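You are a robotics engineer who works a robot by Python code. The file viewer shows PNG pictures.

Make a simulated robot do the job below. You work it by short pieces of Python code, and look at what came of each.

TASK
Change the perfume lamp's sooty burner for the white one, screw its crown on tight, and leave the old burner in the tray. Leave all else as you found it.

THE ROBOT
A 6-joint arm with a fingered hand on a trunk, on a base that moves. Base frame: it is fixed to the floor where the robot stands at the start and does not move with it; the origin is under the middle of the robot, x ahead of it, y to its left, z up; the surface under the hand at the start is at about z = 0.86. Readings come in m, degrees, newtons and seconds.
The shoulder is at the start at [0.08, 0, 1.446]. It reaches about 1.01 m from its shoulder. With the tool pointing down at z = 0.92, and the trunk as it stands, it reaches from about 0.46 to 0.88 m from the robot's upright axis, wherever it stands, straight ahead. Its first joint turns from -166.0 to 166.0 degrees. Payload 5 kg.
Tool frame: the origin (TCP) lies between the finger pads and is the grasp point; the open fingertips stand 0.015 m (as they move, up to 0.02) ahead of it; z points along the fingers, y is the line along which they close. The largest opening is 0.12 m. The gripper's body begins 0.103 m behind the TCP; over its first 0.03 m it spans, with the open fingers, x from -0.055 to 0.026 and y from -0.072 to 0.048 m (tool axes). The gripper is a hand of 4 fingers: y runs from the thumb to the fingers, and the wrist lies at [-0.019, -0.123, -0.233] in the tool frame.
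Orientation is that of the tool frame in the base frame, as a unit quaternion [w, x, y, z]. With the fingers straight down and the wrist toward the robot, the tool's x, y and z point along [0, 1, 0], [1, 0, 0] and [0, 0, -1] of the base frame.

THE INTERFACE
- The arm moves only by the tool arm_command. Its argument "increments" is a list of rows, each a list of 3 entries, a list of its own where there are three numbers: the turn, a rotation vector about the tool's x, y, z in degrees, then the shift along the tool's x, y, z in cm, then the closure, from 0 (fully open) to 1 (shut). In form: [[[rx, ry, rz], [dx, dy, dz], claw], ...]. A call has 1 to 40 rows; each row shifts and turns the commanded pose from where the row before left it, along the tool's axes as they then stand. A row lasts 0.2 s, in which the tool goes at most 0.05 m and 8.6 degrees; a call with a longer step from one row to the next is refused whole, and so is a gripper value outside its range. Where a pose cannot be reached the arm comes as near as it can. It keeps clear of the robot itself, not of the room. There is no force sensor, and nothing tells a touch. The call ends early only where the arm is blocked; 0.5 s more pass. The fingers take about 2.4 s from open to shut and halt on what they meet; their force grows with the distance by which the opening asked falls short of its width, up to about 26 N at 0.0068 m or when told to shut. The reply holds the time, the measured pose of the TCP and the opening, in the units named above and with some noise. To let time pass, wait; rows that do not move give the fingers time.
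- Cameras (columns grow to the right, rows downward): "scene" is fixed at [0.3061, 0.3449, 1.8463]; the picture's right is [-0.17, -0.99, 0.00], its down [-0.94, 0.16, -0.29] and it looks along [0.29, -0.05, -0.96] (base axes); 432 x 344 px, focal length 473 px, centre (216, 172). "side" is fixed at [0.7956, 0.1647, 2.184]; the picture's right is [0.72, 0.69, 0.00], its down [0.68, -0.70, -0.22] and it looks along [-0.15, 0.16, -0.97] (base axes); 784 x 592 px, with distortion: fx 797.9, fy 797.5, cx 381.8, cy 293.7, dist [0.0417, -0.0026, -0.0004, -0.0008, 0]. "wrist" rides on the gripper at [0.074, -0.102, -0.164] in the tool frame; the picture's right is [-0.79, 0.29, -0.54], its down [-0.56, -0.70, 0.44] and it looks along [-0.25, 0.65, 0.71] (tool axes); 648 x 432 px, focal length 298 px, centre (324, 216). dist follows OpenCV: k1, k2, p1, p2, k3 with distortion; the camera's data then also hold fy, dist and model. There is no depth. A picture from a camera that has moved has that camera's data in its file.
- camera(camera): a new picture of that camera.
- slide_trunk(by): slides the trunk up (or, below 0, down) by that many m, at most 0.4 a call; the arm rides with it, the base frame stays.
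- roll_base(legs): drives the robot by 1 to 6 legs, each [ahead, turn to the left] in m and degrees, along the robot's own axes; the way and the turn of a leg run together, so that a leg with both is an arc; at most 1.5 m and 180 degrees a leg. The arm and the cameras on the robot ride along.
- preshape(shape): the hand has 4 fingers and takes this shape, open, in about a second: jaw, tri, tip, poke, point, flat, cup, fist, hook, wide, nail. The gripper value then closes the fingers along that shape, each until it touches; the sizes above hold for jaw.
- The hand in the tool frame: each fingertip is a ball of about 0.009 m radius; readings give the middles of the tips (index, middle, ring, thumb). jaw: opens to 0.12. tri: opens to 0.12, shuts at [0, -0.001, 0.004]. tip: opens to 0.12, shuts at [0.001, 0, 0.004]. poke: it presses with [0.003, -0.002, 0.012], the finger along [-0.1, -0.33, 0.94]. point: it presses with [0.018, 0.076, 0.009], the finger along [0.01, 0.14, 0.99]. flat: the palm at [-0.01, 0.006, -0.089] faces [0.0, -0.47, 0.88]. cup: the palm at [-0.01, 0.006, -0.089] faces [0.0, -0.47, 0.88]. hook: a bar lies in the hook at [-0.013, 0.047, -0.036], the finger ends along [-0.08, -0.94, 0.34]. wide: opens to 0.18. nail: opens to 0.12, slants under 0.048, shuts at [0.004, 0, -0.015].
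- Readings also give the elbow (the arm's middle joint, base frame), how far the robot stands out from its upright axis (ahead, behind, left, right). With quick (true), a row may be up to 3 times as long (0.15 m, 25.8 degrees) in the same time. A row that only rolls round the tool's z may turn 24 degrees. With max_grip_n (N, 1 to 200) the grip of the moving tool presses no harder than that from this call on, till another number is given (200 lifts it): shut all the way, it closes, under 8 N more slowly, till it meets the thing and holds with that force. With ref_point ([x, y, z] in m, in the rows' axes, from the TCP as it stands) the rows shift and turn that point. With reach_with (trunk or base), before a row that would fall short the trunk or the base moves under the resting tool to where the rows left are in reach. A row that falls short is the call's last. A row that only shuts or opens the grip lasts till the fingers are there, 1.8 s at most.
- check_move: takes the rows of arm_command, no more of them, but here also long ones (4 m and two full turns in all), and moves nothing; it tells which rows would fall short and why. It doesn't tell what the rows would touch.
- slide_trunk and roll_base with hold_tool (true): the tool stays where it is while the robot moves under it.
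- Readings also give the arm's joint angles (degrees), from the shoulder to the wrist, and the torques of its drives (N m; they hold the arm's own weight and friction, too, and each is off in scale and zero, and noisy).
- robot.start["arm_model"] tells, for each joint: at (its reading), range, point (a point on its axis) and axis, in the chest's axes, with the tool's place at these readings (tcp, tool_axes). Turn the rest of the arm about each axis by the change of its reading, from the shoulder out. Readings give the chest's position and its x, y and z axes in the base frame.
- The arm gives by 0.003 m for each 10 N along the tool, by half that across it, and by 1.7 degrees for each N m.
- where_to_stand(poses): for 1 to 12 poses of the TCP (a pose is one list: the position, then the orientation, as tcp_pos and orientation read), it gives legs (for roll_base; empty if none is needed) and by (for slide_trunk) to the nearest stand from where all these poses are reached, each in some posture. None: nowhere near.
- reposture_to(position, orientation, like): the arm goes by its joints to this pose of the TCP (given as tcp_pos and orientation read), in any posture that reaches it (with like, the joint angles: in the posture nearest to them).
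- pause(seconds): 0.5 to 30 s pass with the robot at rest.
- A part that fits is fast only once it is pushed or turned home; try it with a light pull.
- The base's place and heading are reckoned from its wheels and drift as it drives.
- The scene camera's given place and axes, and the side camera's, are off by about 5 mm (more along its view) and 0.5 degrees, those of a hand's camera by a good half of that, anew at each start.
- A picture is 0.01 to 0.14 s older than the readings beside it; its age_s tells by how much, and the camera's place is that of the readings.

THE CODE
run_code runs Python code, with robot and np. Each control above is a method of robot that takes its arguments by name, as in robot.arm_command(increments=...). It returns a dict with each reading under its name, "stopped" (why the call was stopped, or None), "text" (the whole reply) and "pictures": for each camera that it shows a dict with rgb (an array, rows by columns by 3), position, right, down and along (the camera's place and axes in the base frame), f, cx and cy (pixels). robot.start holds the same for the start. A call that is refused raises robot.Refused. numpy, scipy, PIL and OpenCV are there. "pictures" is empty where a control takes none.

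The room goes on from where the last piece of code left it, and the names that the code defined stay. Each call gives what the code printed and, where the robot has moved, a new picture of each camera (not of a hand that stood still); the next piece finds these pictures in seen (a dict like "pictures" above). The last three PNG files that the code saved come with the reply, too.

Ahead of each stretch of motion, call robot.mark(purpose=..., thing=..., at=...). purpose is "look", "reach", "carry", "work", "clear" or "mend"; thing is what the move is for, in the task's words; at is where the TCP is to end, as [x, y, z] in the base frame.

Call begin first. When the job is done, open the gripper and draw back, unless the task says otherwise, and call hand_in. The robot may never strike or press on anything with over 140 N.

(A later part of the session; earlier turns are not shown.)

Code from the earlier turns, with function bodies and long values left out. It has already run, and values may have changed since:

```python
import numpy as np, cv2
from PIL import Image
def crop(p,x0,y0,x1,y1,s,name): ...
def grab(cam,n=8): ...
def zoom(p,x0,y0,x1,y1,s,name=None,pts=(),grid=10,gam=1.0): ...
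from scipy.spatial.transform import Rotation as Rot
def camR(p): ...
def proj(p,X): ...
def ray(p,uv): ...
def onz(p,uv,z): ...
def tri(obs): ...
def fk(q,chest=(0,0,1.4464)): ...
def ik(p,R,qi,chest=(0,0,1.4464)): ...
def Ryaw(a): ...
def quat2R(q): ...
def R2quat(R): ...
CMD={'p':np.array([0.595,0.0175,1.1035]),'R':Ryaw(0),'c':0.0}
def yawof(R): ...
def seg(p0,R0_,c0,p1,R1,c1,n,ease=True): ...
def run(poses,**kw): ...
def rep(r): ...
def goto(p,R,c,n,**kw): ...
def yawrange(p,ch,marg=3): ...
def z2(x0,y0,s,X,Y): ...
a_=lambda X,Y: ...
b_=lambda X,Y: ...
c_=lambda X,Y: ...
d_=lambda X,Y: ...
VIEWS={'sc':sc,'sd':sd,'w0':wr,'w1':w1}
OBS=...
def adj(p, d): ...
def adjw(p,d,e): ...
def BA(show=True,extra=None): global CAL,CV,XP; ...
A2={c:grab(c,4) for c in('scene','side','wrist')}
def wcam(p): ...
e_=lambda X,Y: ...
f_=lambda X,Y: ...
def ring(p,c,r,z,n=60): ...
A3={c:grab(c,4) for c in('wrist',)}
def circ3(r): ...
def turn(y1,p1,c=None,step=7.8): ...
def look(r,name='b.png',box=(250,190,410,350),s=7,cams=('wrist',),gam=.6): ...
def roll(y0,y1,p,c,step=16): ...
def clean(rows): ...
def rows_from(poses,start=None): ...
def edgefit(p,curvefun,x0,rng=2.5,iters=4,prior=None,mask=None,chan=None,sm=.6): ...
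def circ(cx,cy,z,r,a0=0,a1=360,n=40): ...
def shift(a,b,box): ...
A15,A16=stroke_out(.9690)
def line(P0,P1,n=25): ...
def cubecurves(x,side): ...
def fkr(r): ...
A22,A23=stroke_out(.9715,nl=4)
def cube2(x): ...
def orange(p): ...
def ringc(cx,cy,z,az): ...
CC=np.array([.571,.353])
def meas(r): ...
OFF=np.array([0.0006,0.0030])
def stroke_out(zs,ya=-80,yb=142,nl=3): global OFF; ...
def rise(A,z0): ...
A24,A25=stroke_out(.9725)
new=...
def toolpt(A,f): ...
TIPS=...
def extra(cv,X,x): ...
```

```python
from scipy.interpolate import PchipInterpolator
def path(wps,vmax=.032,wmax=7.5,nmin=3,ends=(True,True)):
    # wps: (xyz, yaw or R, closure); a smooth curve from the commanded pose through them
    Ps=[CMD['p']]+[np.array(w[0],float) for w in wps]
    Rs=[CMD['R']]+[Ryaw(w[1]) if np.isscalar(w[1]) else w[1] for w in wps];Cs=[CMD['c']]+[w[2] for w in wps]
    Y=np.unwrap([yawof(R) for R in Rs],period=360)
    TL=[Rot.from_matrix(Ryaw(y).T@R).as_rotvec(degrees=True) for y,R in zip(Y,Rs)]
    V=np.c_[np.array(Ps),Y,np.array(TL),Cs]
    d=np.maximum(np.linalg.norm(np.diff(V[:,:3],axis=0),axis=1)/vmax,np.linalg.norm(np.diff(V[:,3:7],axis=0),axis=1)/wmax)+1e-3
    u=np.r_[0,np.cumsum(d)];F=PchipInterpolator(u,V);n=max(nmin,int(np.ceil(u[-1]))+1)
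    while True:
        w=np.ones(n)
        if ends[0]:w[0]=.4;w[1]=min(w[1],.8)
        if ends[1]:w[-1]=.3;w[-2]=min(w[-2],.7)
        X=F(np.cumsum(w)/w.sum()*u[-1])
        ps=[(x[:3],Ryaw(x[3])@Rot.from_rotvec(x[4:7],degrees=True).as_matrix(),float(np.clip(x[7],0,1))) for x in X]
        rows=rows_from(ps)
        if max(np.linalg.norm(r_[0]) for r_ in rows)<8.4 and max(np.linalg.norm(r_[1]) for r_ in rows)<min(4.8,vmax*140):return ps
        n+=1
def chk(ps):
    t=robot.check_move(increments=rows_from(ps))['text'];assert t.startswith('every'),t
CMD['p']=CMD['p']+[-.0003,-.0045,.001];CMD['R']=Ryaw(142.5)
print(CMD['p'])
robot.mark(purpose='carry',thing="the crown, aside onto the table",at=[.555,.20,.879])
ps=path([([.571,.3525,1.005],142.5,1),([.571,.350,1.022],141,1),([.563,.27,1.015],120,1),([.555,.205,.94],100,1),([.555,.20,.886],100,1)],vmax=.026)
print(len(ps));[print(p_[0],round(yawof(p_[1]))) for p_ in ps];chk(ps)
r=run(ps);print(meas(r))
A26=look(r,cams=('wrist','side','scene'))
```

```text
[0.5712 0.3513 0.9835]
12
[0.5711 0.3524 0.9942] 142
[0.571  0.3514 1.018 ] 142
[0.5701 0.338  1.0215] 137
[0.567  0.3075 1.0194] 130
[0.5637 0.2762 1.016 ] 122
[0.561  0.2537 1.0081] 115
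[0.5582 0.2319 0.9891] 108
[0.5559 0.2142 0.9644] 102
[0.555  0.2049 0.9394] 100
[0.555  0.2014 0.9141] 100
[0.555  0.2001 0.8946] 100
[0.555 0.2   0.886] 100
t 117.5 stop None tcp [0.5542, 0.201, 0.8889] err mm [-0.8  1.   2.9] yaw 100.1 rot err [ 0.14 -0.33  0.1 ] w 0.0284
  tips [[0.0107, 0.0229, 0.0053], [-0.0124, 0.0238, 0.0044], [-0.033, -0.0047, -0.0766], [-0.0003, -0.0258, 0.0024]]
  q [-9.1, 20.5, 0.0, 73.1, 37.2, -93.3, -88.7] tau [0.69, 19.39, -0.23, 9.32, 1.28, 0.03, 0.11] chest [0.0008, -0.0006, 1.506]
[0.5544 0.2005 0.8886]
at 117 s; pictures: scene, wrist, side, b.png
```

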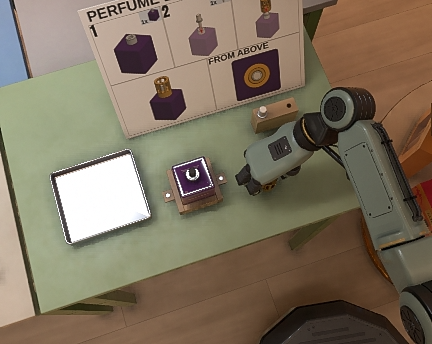

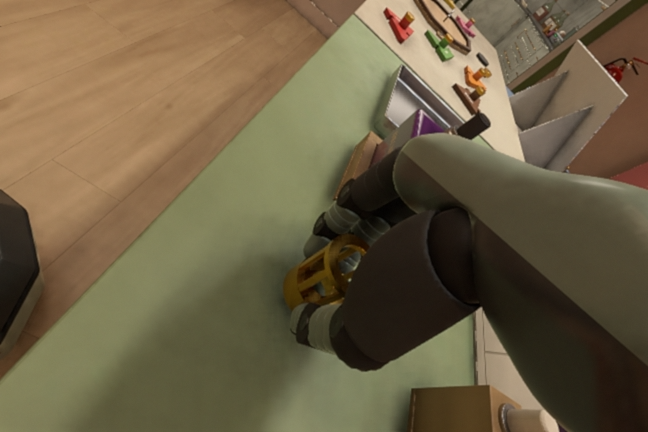

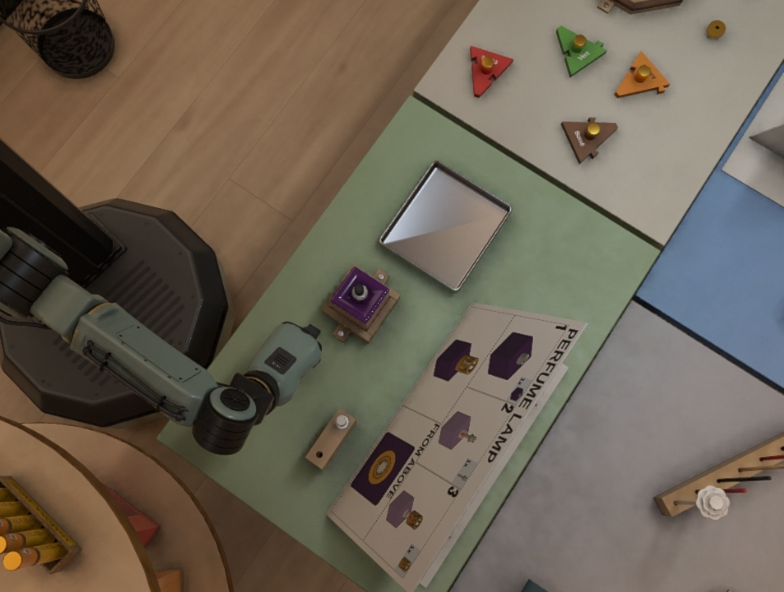

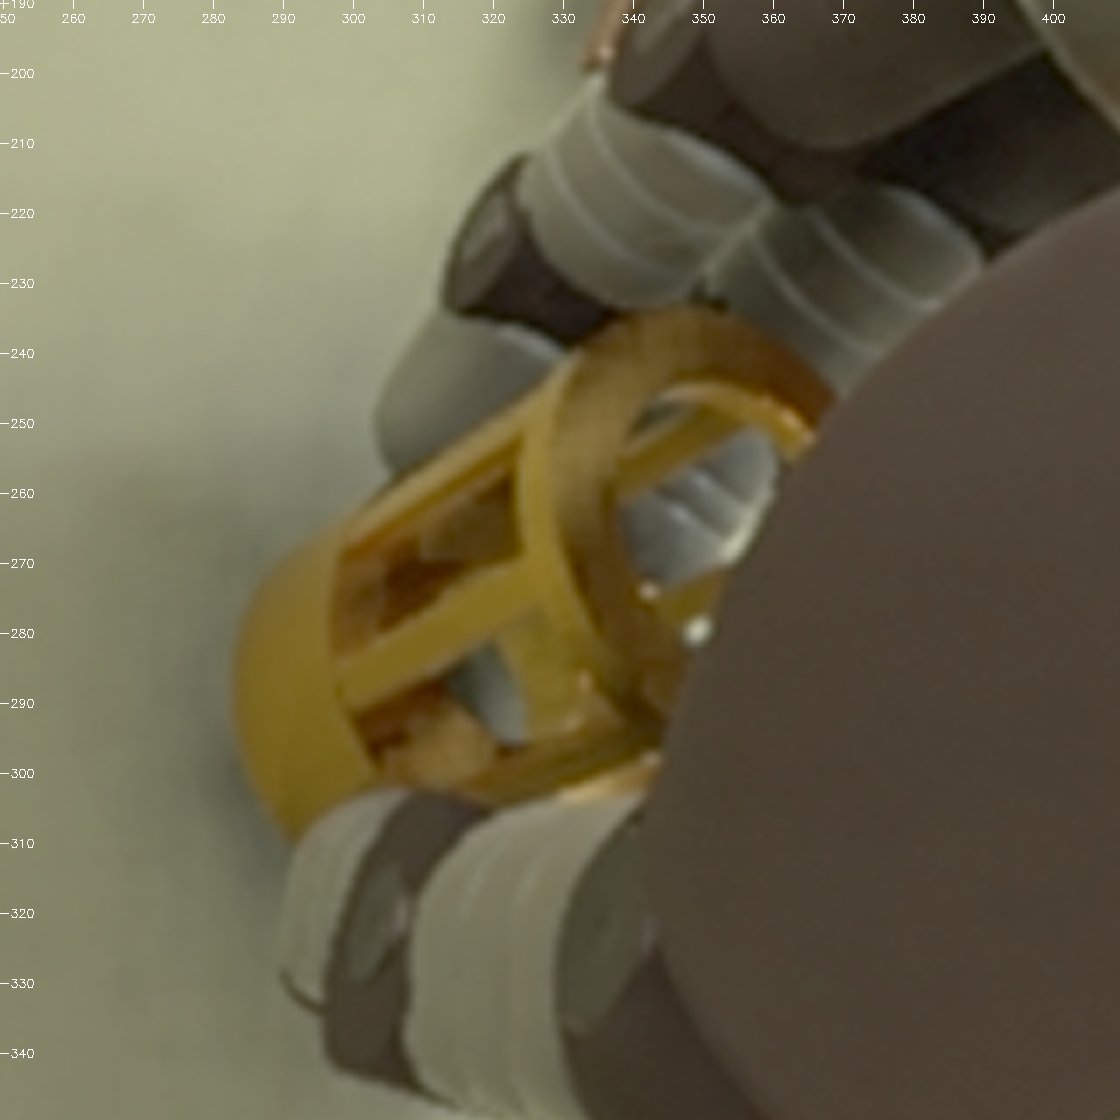

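```python
r=goto(CMD['p']+[0,0,-.0105],CMD['R'],1.0,3);print(meas(r))
A27=look(r,'a.png')
zoom(A26['side'],335,265,385,320,16,'b.png',gam=.7);zoom(A26['wrist'],390,90,510,170,9,'c.png',gam=.6);
```

```text
t 118.6 stop None tcp [0.5556, 0.2002, 0.8792] err mm [0.6 0.2 3.7] yaw 100.2 rot err [ 0.36 -0.2   0.21] w 0.0284
  tips [[0.0107, 0.0229, 0.0053], [-0.0124, 0.0238, 0.0044], [-0.033, -0.0047, -0.0766], [-0.0003, -0.0258, 0.0024]]
  q [-9.0, 20.7, 0.0, 71.1, 37.3, -91.8, -90.0] tau [1.92, 17.2, -0.58, 7.98, 0.35, 0.2, -0.12] chest [-0.0009, 0.0001, 1.5066]
[0.5549 0.2004 0.8791]
at 119 s; pictures: scene, wrist, side, a.png, b.png, c.png
```

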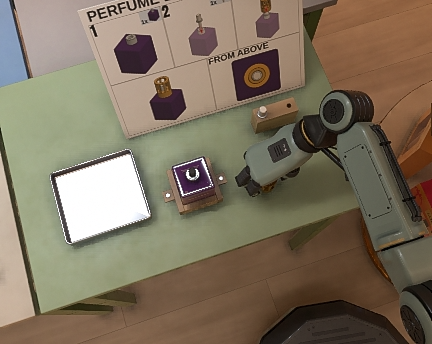

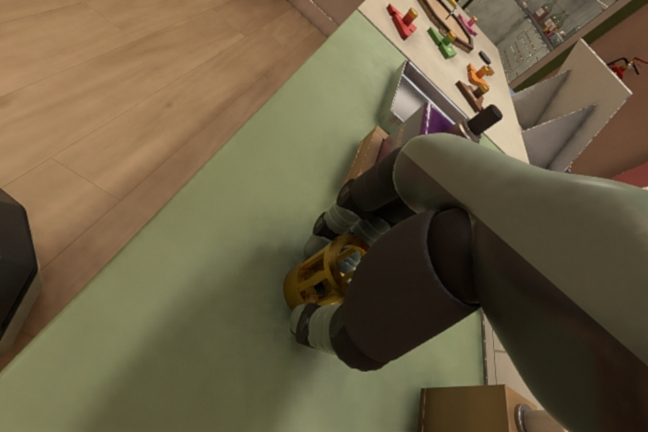

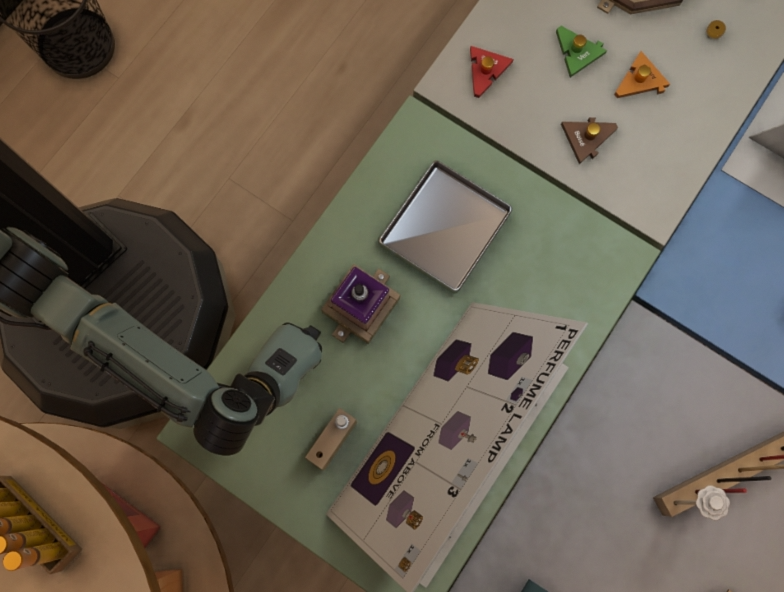

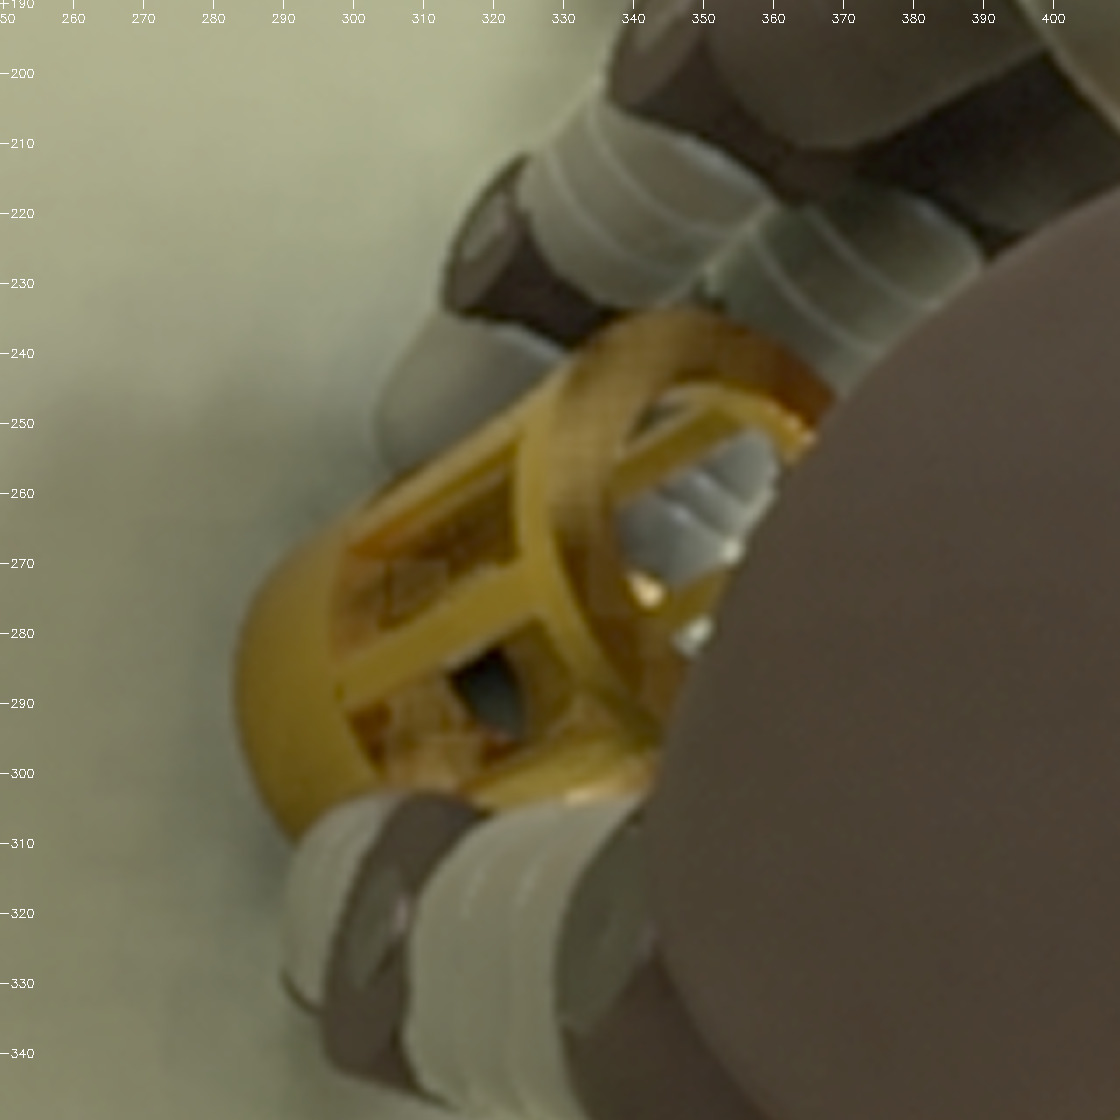

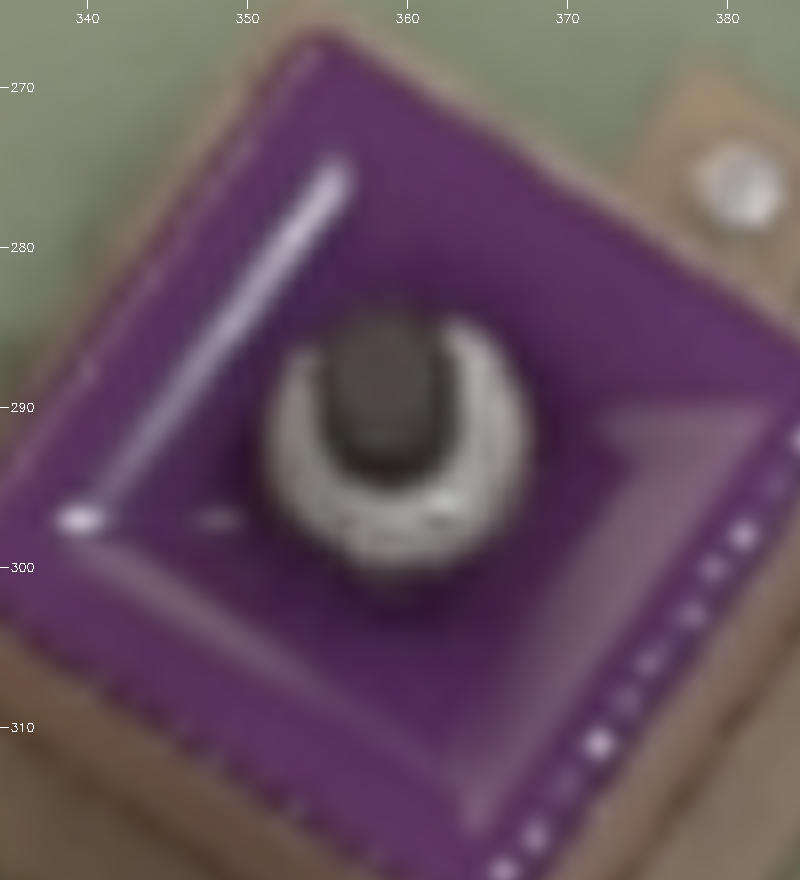

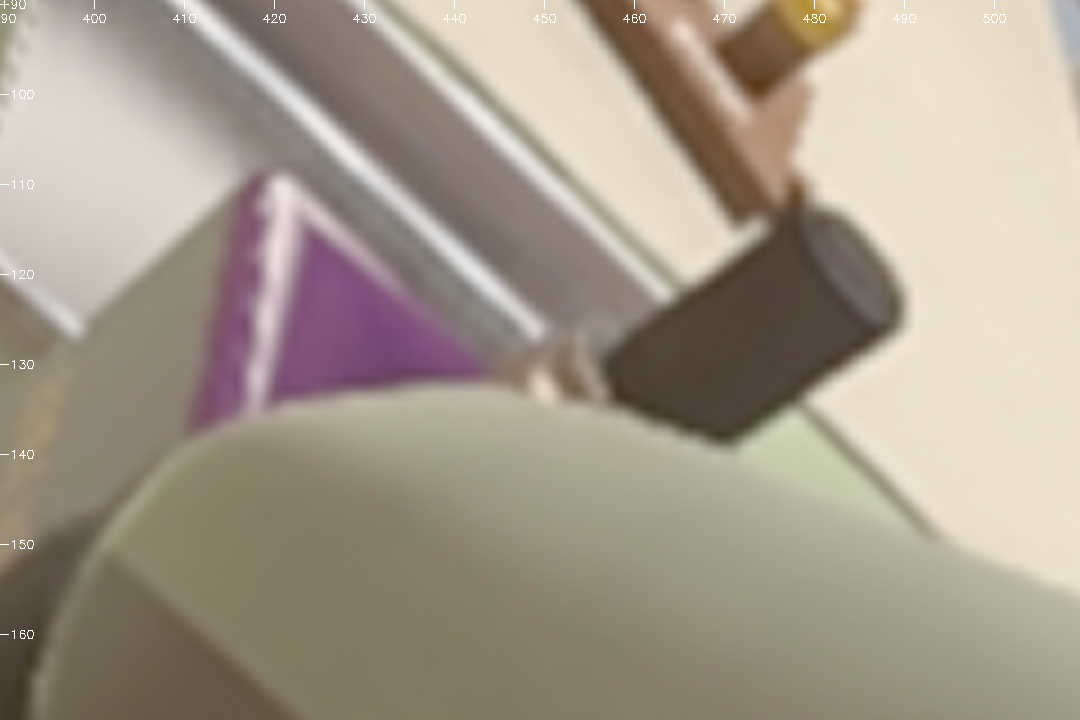

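```python
print(tri([(wcam(A26['wrist']),(484.5,118.7)),(CV['sd'],(359,288.2))]))
CROWN=dict(p=meas(r).copy(),cmd=CMD['p'].copy())
robot.mark(purpose='clear',thing="the crown",at=[.555,.20,.945])
r=run([(CMD['p'],CMD['R'],.5)]);A28={'wrist':grab('wrist',4),'r':r};print(meas(r))
CMD['p']=CMD['p']+[0,0,.002]
robot.mark(purpose='reach',thing="the sooty burner",at=[.571,.353,.977])
ps=path([([.555,.20,.94],100,.5),([.558,.235,.995],97,.54),([.567,.32,1.02],92,.6),([.5711,.3528,1.012],90,.62)],vmax=.03)
chk(ps);r=run(ps);print(meas(r))
A29=look(r,box=(220,220,380,360),cams=('wrist','side','scene'))
zoom(A28['wrist'],250,190,410,350,7,'a.png',gam=.6);
```

```text
(array([0.5725, 0.3528, 0.9861]), [array([-0.3, -0.7]), array([0.2, 0.3])])
t 120.2 stop None tcp [0.5539, 0.2009, 0.8763] err mm [-1.1  0.9  0.8] yaw 100.1 rot err [ 0.14 -0.33  0.1 ] w 0.06
  tips [[0.0109, 0.0393, 0.0044], [-0.0104, 0.0389, 0.004], [-0.0329, -0.0085, -0.0657], [0.0006, -0.04, 0.0027]]
  q [-9.1, 20.6, 0.0, 70.9, 37.1, -91.6, -90.0] tau [1.13, 19.83, 0.15, 8.61, 1.33, 0.05, 0.05] chest [0.0002, -0.0007, 1.5068]
[0.554  0.2003 0.8766]
t 122.6 stop None tcp [0.5721, 0.3544, 1.0117] err mm [ 1.   1.6 -0.3] yaw 89.8 rot err [-0.23 -0.11 -0.23] w 0.046
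  tips [[0.0111, 0.032, 0.0051], [-0.0122, 0.032, 0.0051], [-0.0329, -0.0085, -0.0657], [0.0004, -0.0335, 0.0036]]
  q [-24.5, 28.3, 0.0, 81.6, 32.8, -92.1, -58.8] tau [1.76, 22.46, -0.28, 9.26, 1.15, 0.93, -0.02] chest [0.0003, -0.0005, 1.5068]
[0.5717 0.3538 1.012 ]
at 123 s; pictures: scene, wrist, side, b.png, a.png
```

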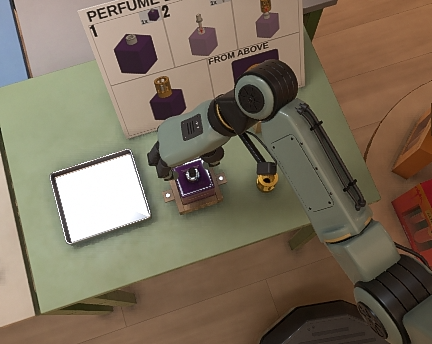

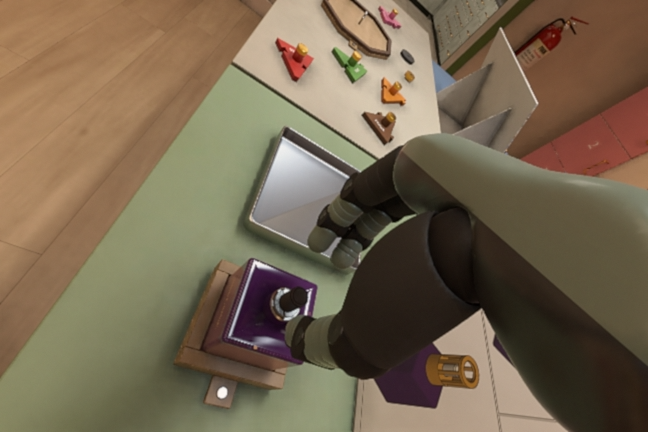

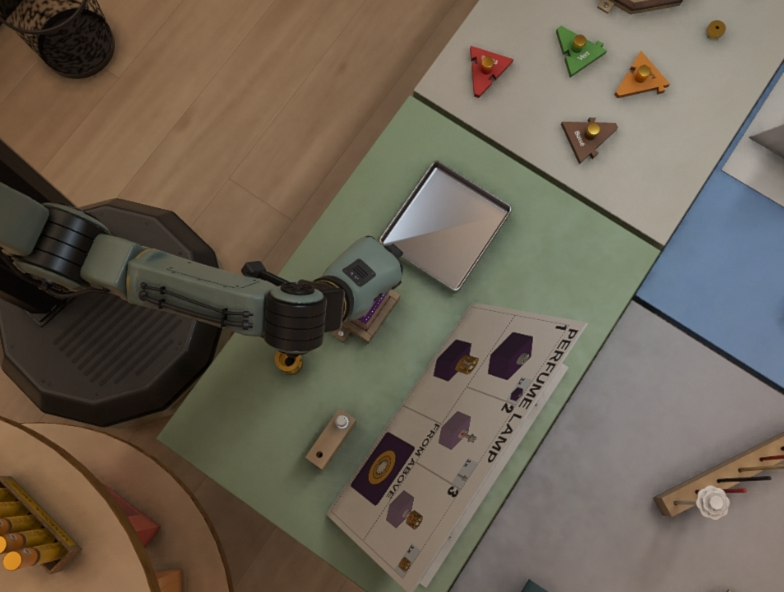

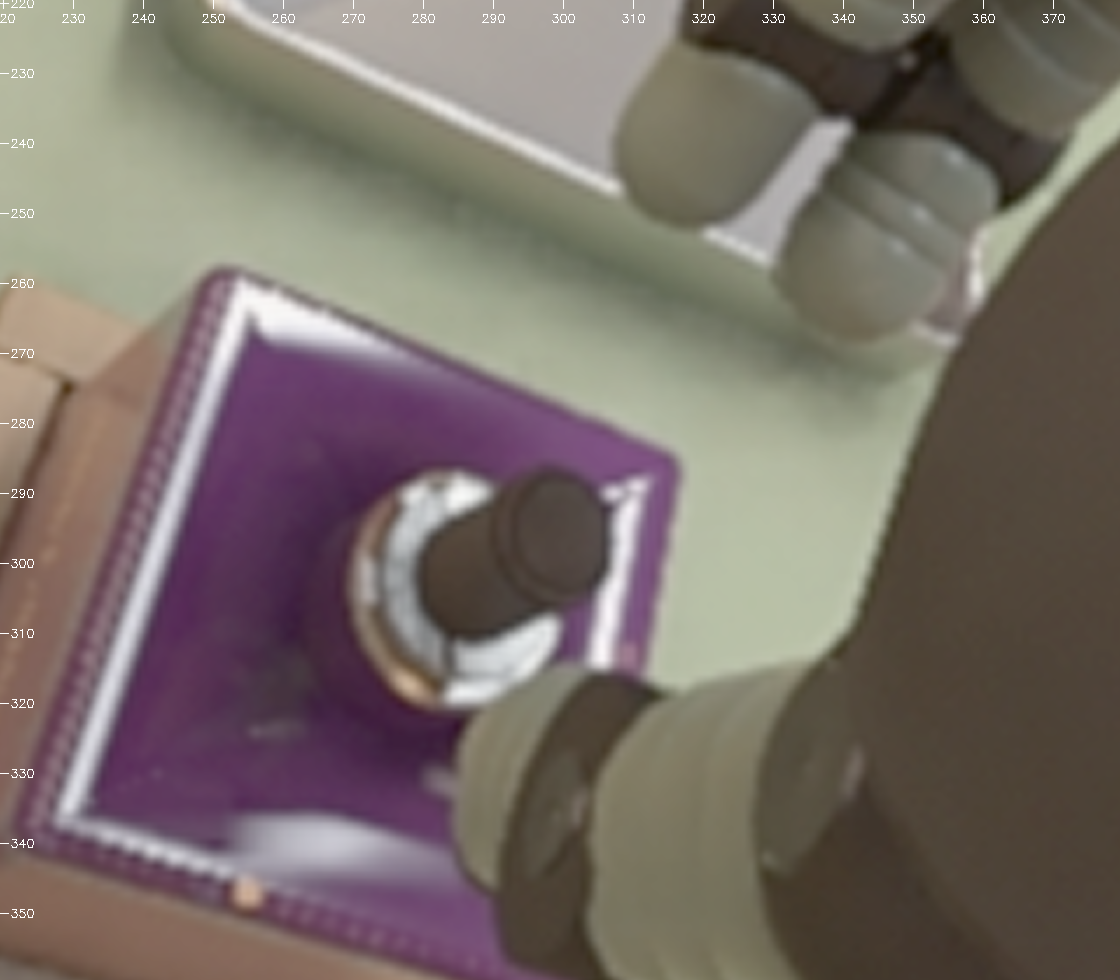

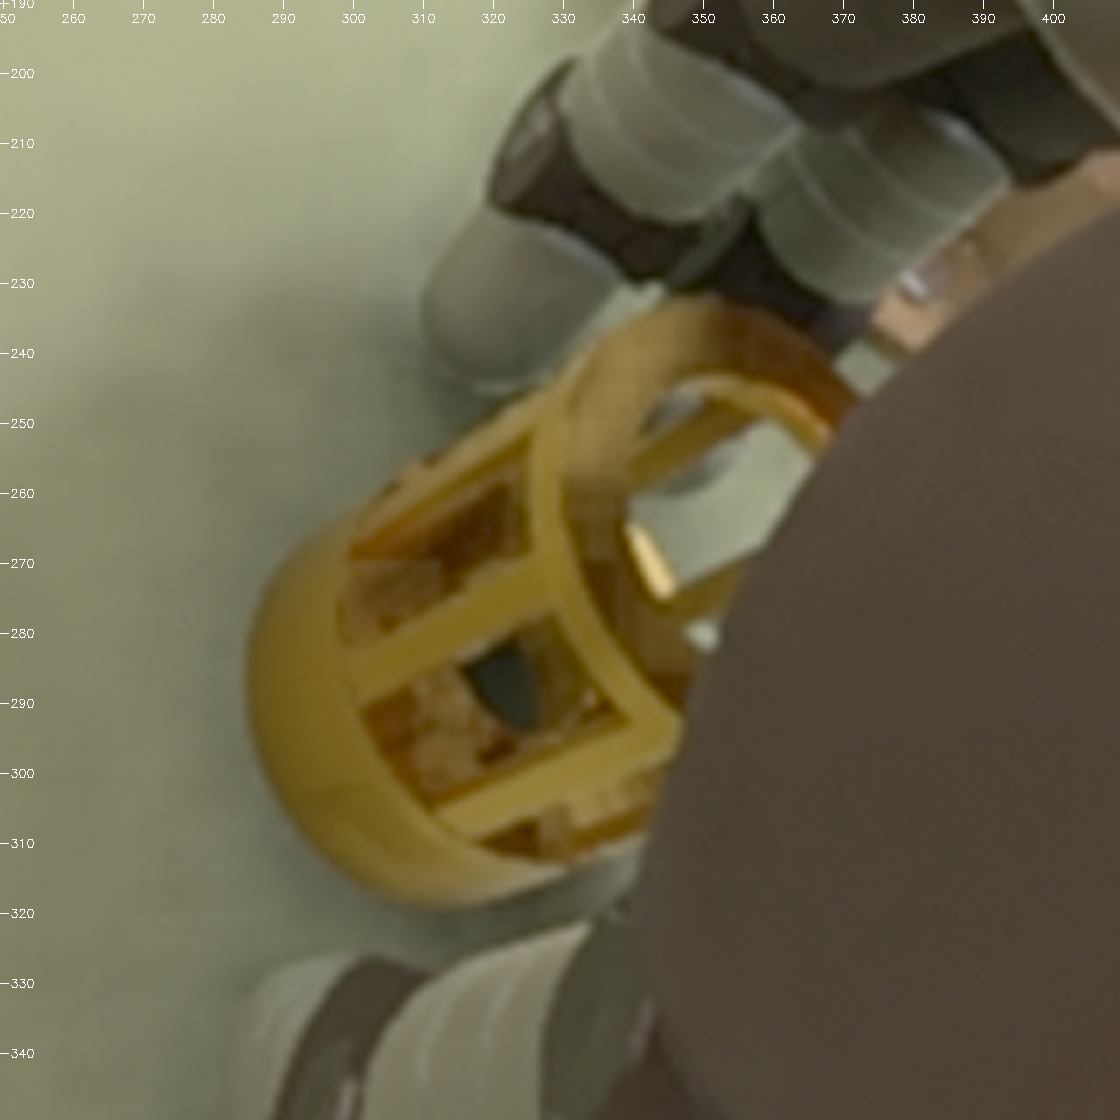

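```python
VIEWS.update({'w29':A29['wrist'],'w26':A26['wrist']})
zoom(A29['wrist'],165,250,325,415,7,'a.png',gam=.7)
p=wcam(A29['wrist'])
X,e=tri([(wcam(A26['wrist']),(484.5,118.7)),(CV['sd'],(359,288.2)),(p,(299.7,295.6))]);print(X,e)
print('base',onz(p,(287.3,302),.962),onz(p,(287.3,302),.964))
pp=ring(p,X,.0058,X[2],30)+ring(p,X,.007,X[2]-.002,30)+ring(p,X,.007,.963,30)+ring(p,X,.0105,.963,30)+ring(p,X,.013,.961,30)
zoom(p,260,275,320,330,18,'b.png',gam=.5,pts=pp)
zoom(A26['wrist'],440,95,510,150,14,'c.png',gam=.5,pts=ring(wcam(A26['wrist']),X,.007,X[2]-.002,30)+ring(wcam(A26['wrist']),X,.007,.963,30));
```

```text
[0.572  0.3526 0.9856] [array([-1.2, -0.6]), array([-0.2,  0.3]), array([ 1.4, -0. ])]
base [0.5724 0.3537 0.962 ] [0.5717 0.3528 0.964 ]
at 123 s; pictures: a.png, b.png, c.png
```

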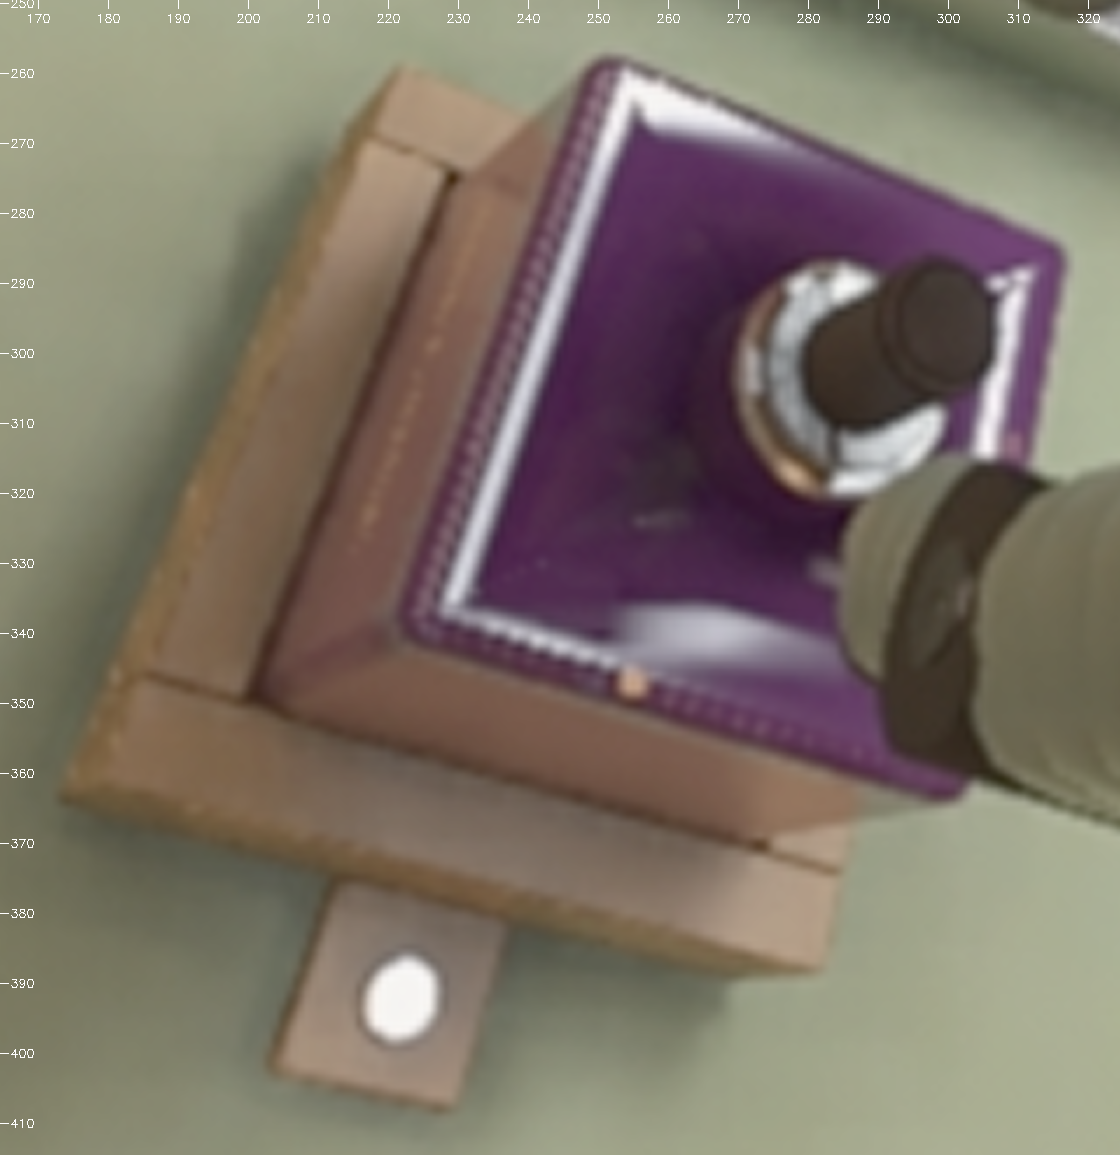

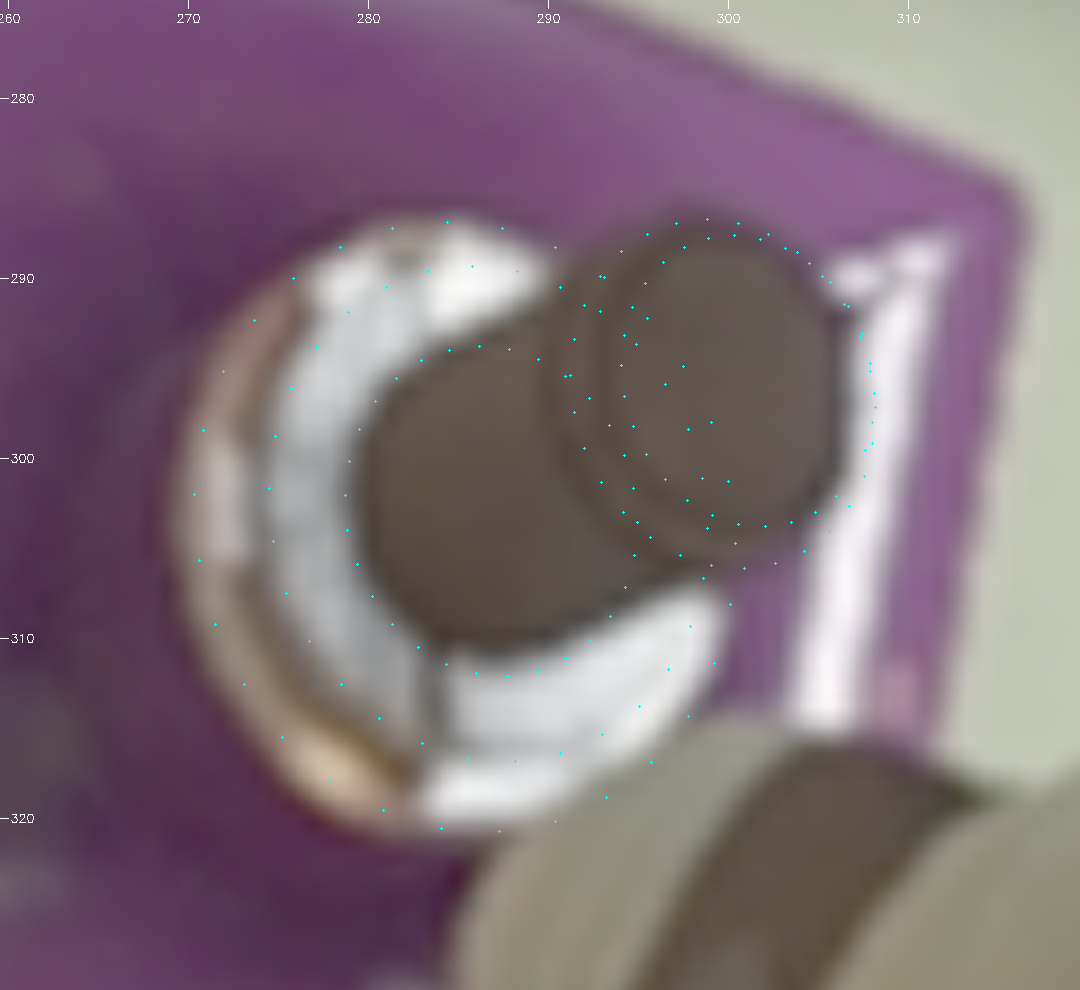

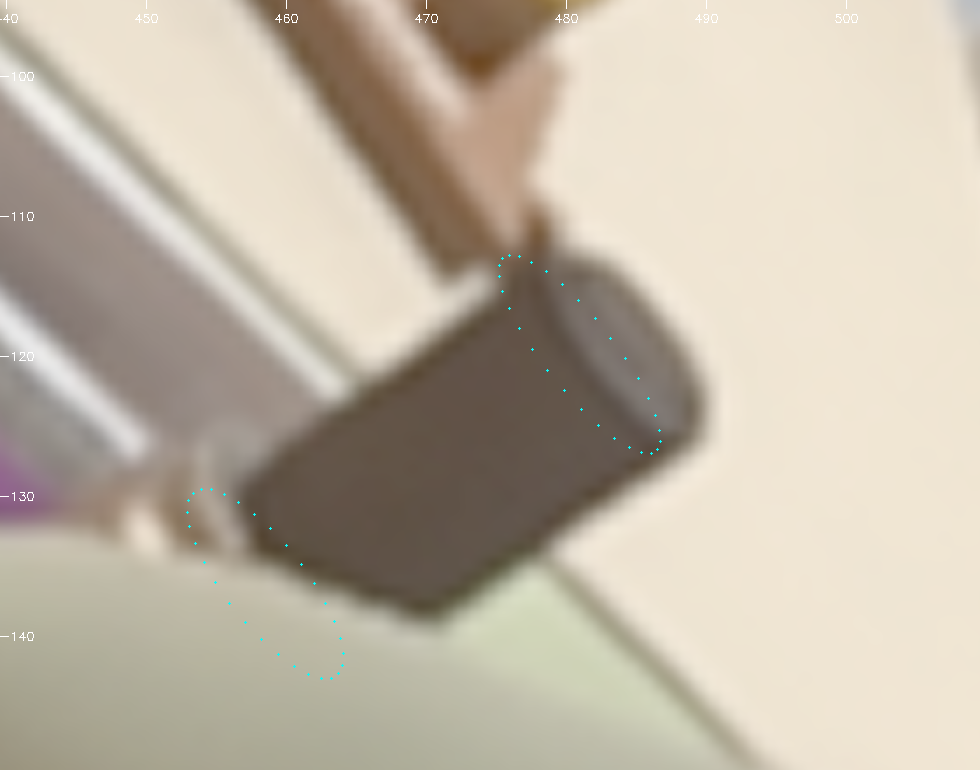

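```python
r=goto([.5709,.3508,.9805],Ryaw(90),.70,4);print(meas(r))
A30=look(r,'a.png',box=(270,230,370,330),s=10)
p=wcam(A30['wrist']);Xb=np.array([.5718,.3528,.985])
zoom(p,270,230,370,330,10,'a.png',gam=.5,pts=ring(p,Xb,.007,.983,30)+ring(p,Xb,.007,.964,30));
```

```text
t 124.6 stop None tcp [0.5694, 0.3534, 0.9798] err mm [-1.5  2.6 -0.7] yaw 89.8 rot err [-0.23 -0.23 -0.23] w 0.0341
  tips [[0.0115, 0.0267, 0.0053], [-0.0118, 0.0276, 0.0047], [-0.0331, -0.0081, -0.0646], [-0.0005, -0.0273, 0.0045]]
  q [-24.4, 26.9, 0.0, 78.3, 32.9, -88.1, -61.6] tau [1.39, 22.09, -0.31, 9.36, 1.15, 0.68, -0.02] chest [0.0002, -0.0006, 1.5068]
[0.5693 0.3524 0.9797]
at 125 s; pictures: scene, wrist, side, a.png
```

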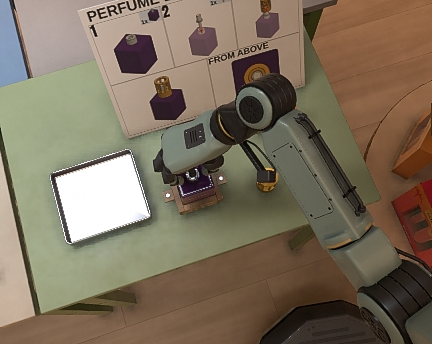

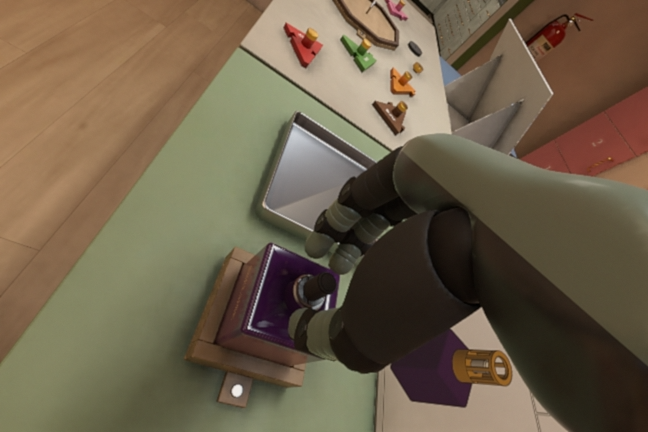

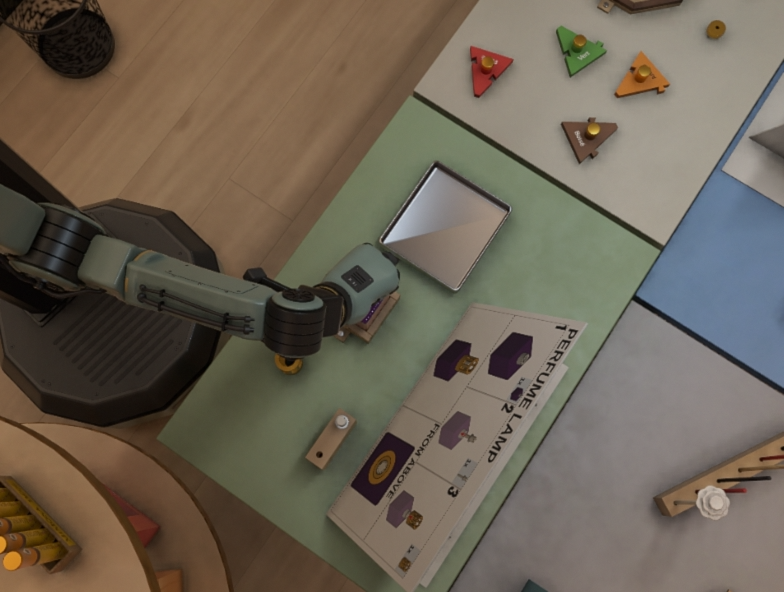

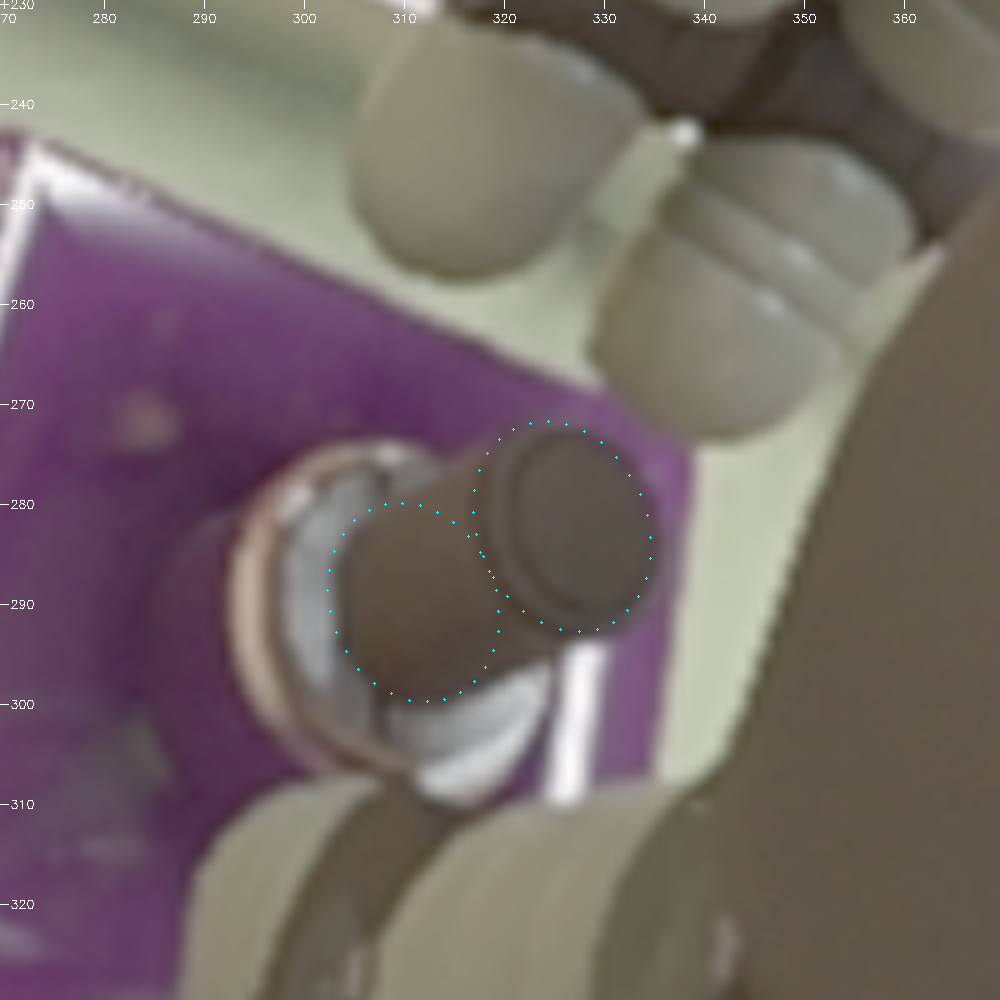

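```python
pz=CMD['p']+[.0022,-.0015,.0005]
r=run([(pz,CMD['R'],.76),(pz,CMD['R'],1.0)],max_grip_n=12);print(meas(r),circ3(r))
A31=look(r,'a.png',box=(270,230,370,330),s=10,gam=.5)
```

```text
t 126.5 stop None tcp [0.5729, 0.3506, 0.9805] err mm [-0.2  1.3 -0.5] yaw 89.9 rot err [-0.23 -0.34 -0.11] w 0.0044
  tips [[0.0111, 0.0099, 0.0051], [-0.0115, 0.0074, 0.0051], [-0.0333, -0.0079, -0.0663], [0.0002, -0.0158, 0.0045]]
  q [-24.2, 27.3, 0.0, 77.8, 33.0, -88.1, -61.8] tau [1.53, 21.81, -0.06, 8.77, 0.83, 0.62, -0.02] chest [0.0001, -0.0004, 1.5068]
[0.5725 0.3509 0.9806] (array([ 0.0009, -0.0009]), np.float64(0.0148967994606926), array([0.5721, 0.3497, 0.9765]))
at 126 s; pictures: scene, wrist, side, a.png
```

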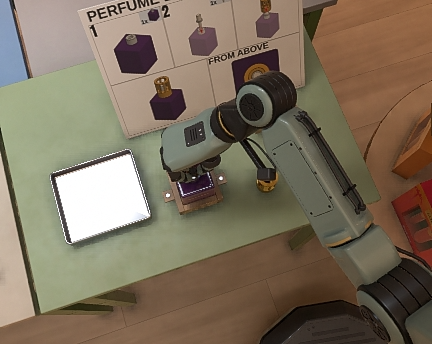

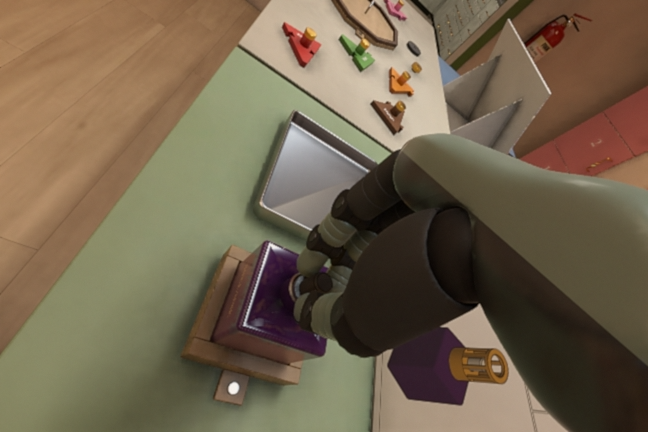

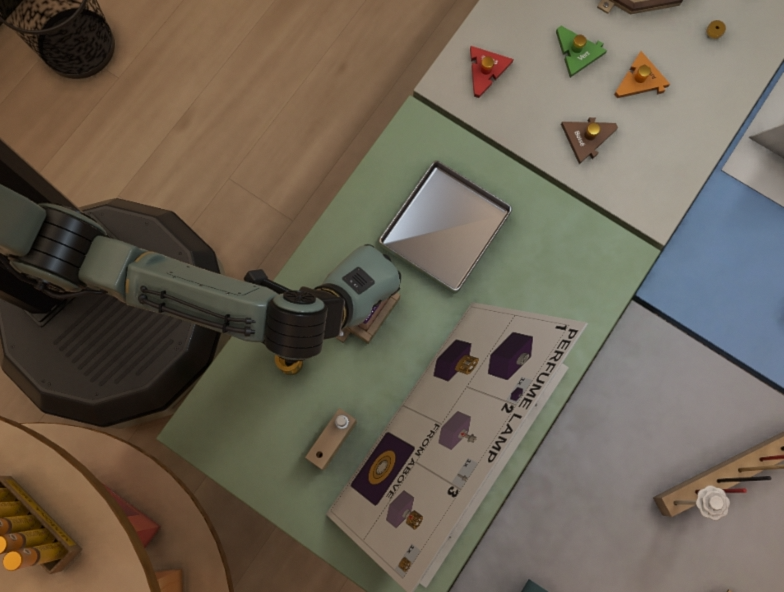

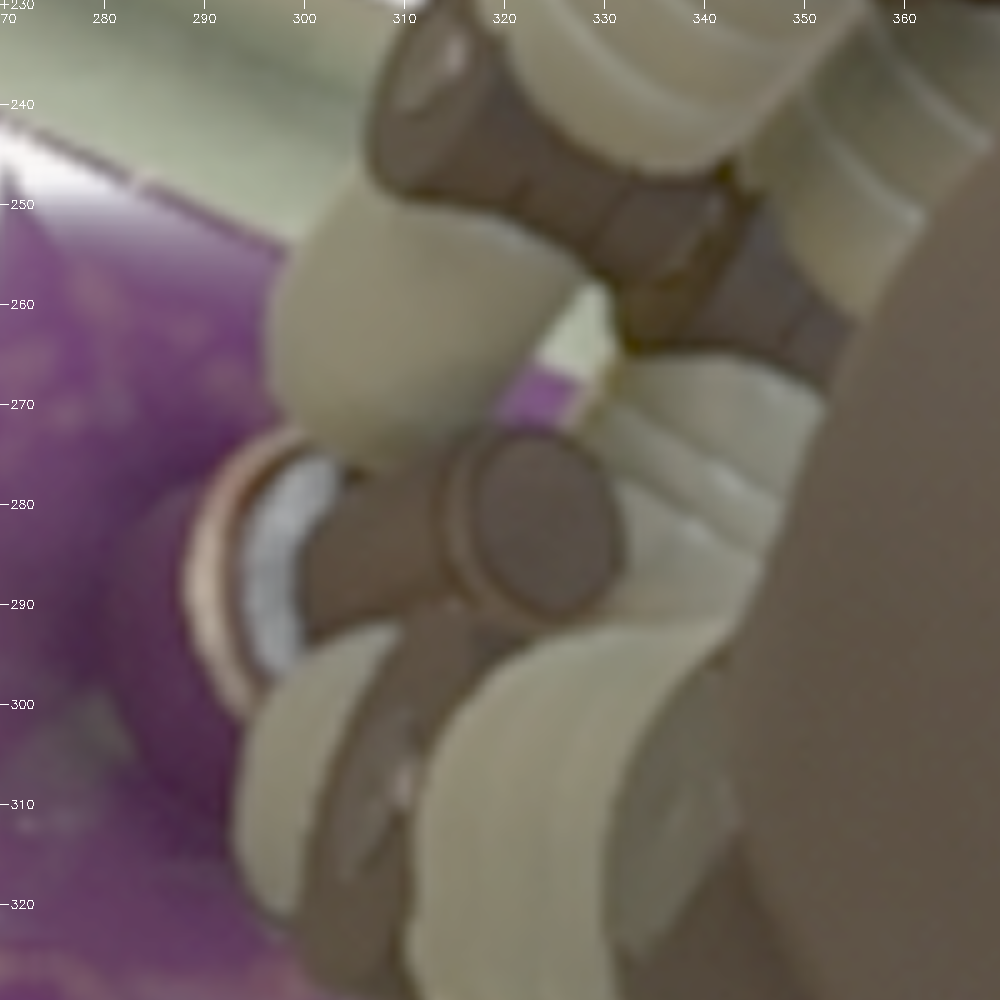

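```python
robot.mark(purpose='work',thing="pull the sooty burner out of the lamp",at=[.572,.353,1.045])
r=goto(CMD['p']+[-.0003,.001,.016],CMD['R'],1.0,3);print(meas(r))
A32=look(r,'a.png',box=(260,230,360,330),s=10,gam=.5)
```

```text
t 127.6 stop None tcp [0.5704, 0.352, 0.9959] err mm [-2.4  1.7 -1.1] yaw 89.9 rot err [-0.23 -0.34 -0.11] w 0.0012
  tips [[0.0128, 0.0092, 0.0051], [-0.0117, 0.0064, 0.0047], [-0.0327, -0.0055, -0.0768], [-0.0011, -0.0145, 0.004]]
  q [-24.3, 27.6, 0.0, 80.0, 32.9, -90.1, -60.3] tau [1.13, 22.51, 0.13, 8.94, 1.15, 0.79, 0.0] chest [0.0003, -0.0006, 1.5068]
[0.5709 0.3517 0.9962]
at 128 s; pictures: scene, wrist, side, a.png
```

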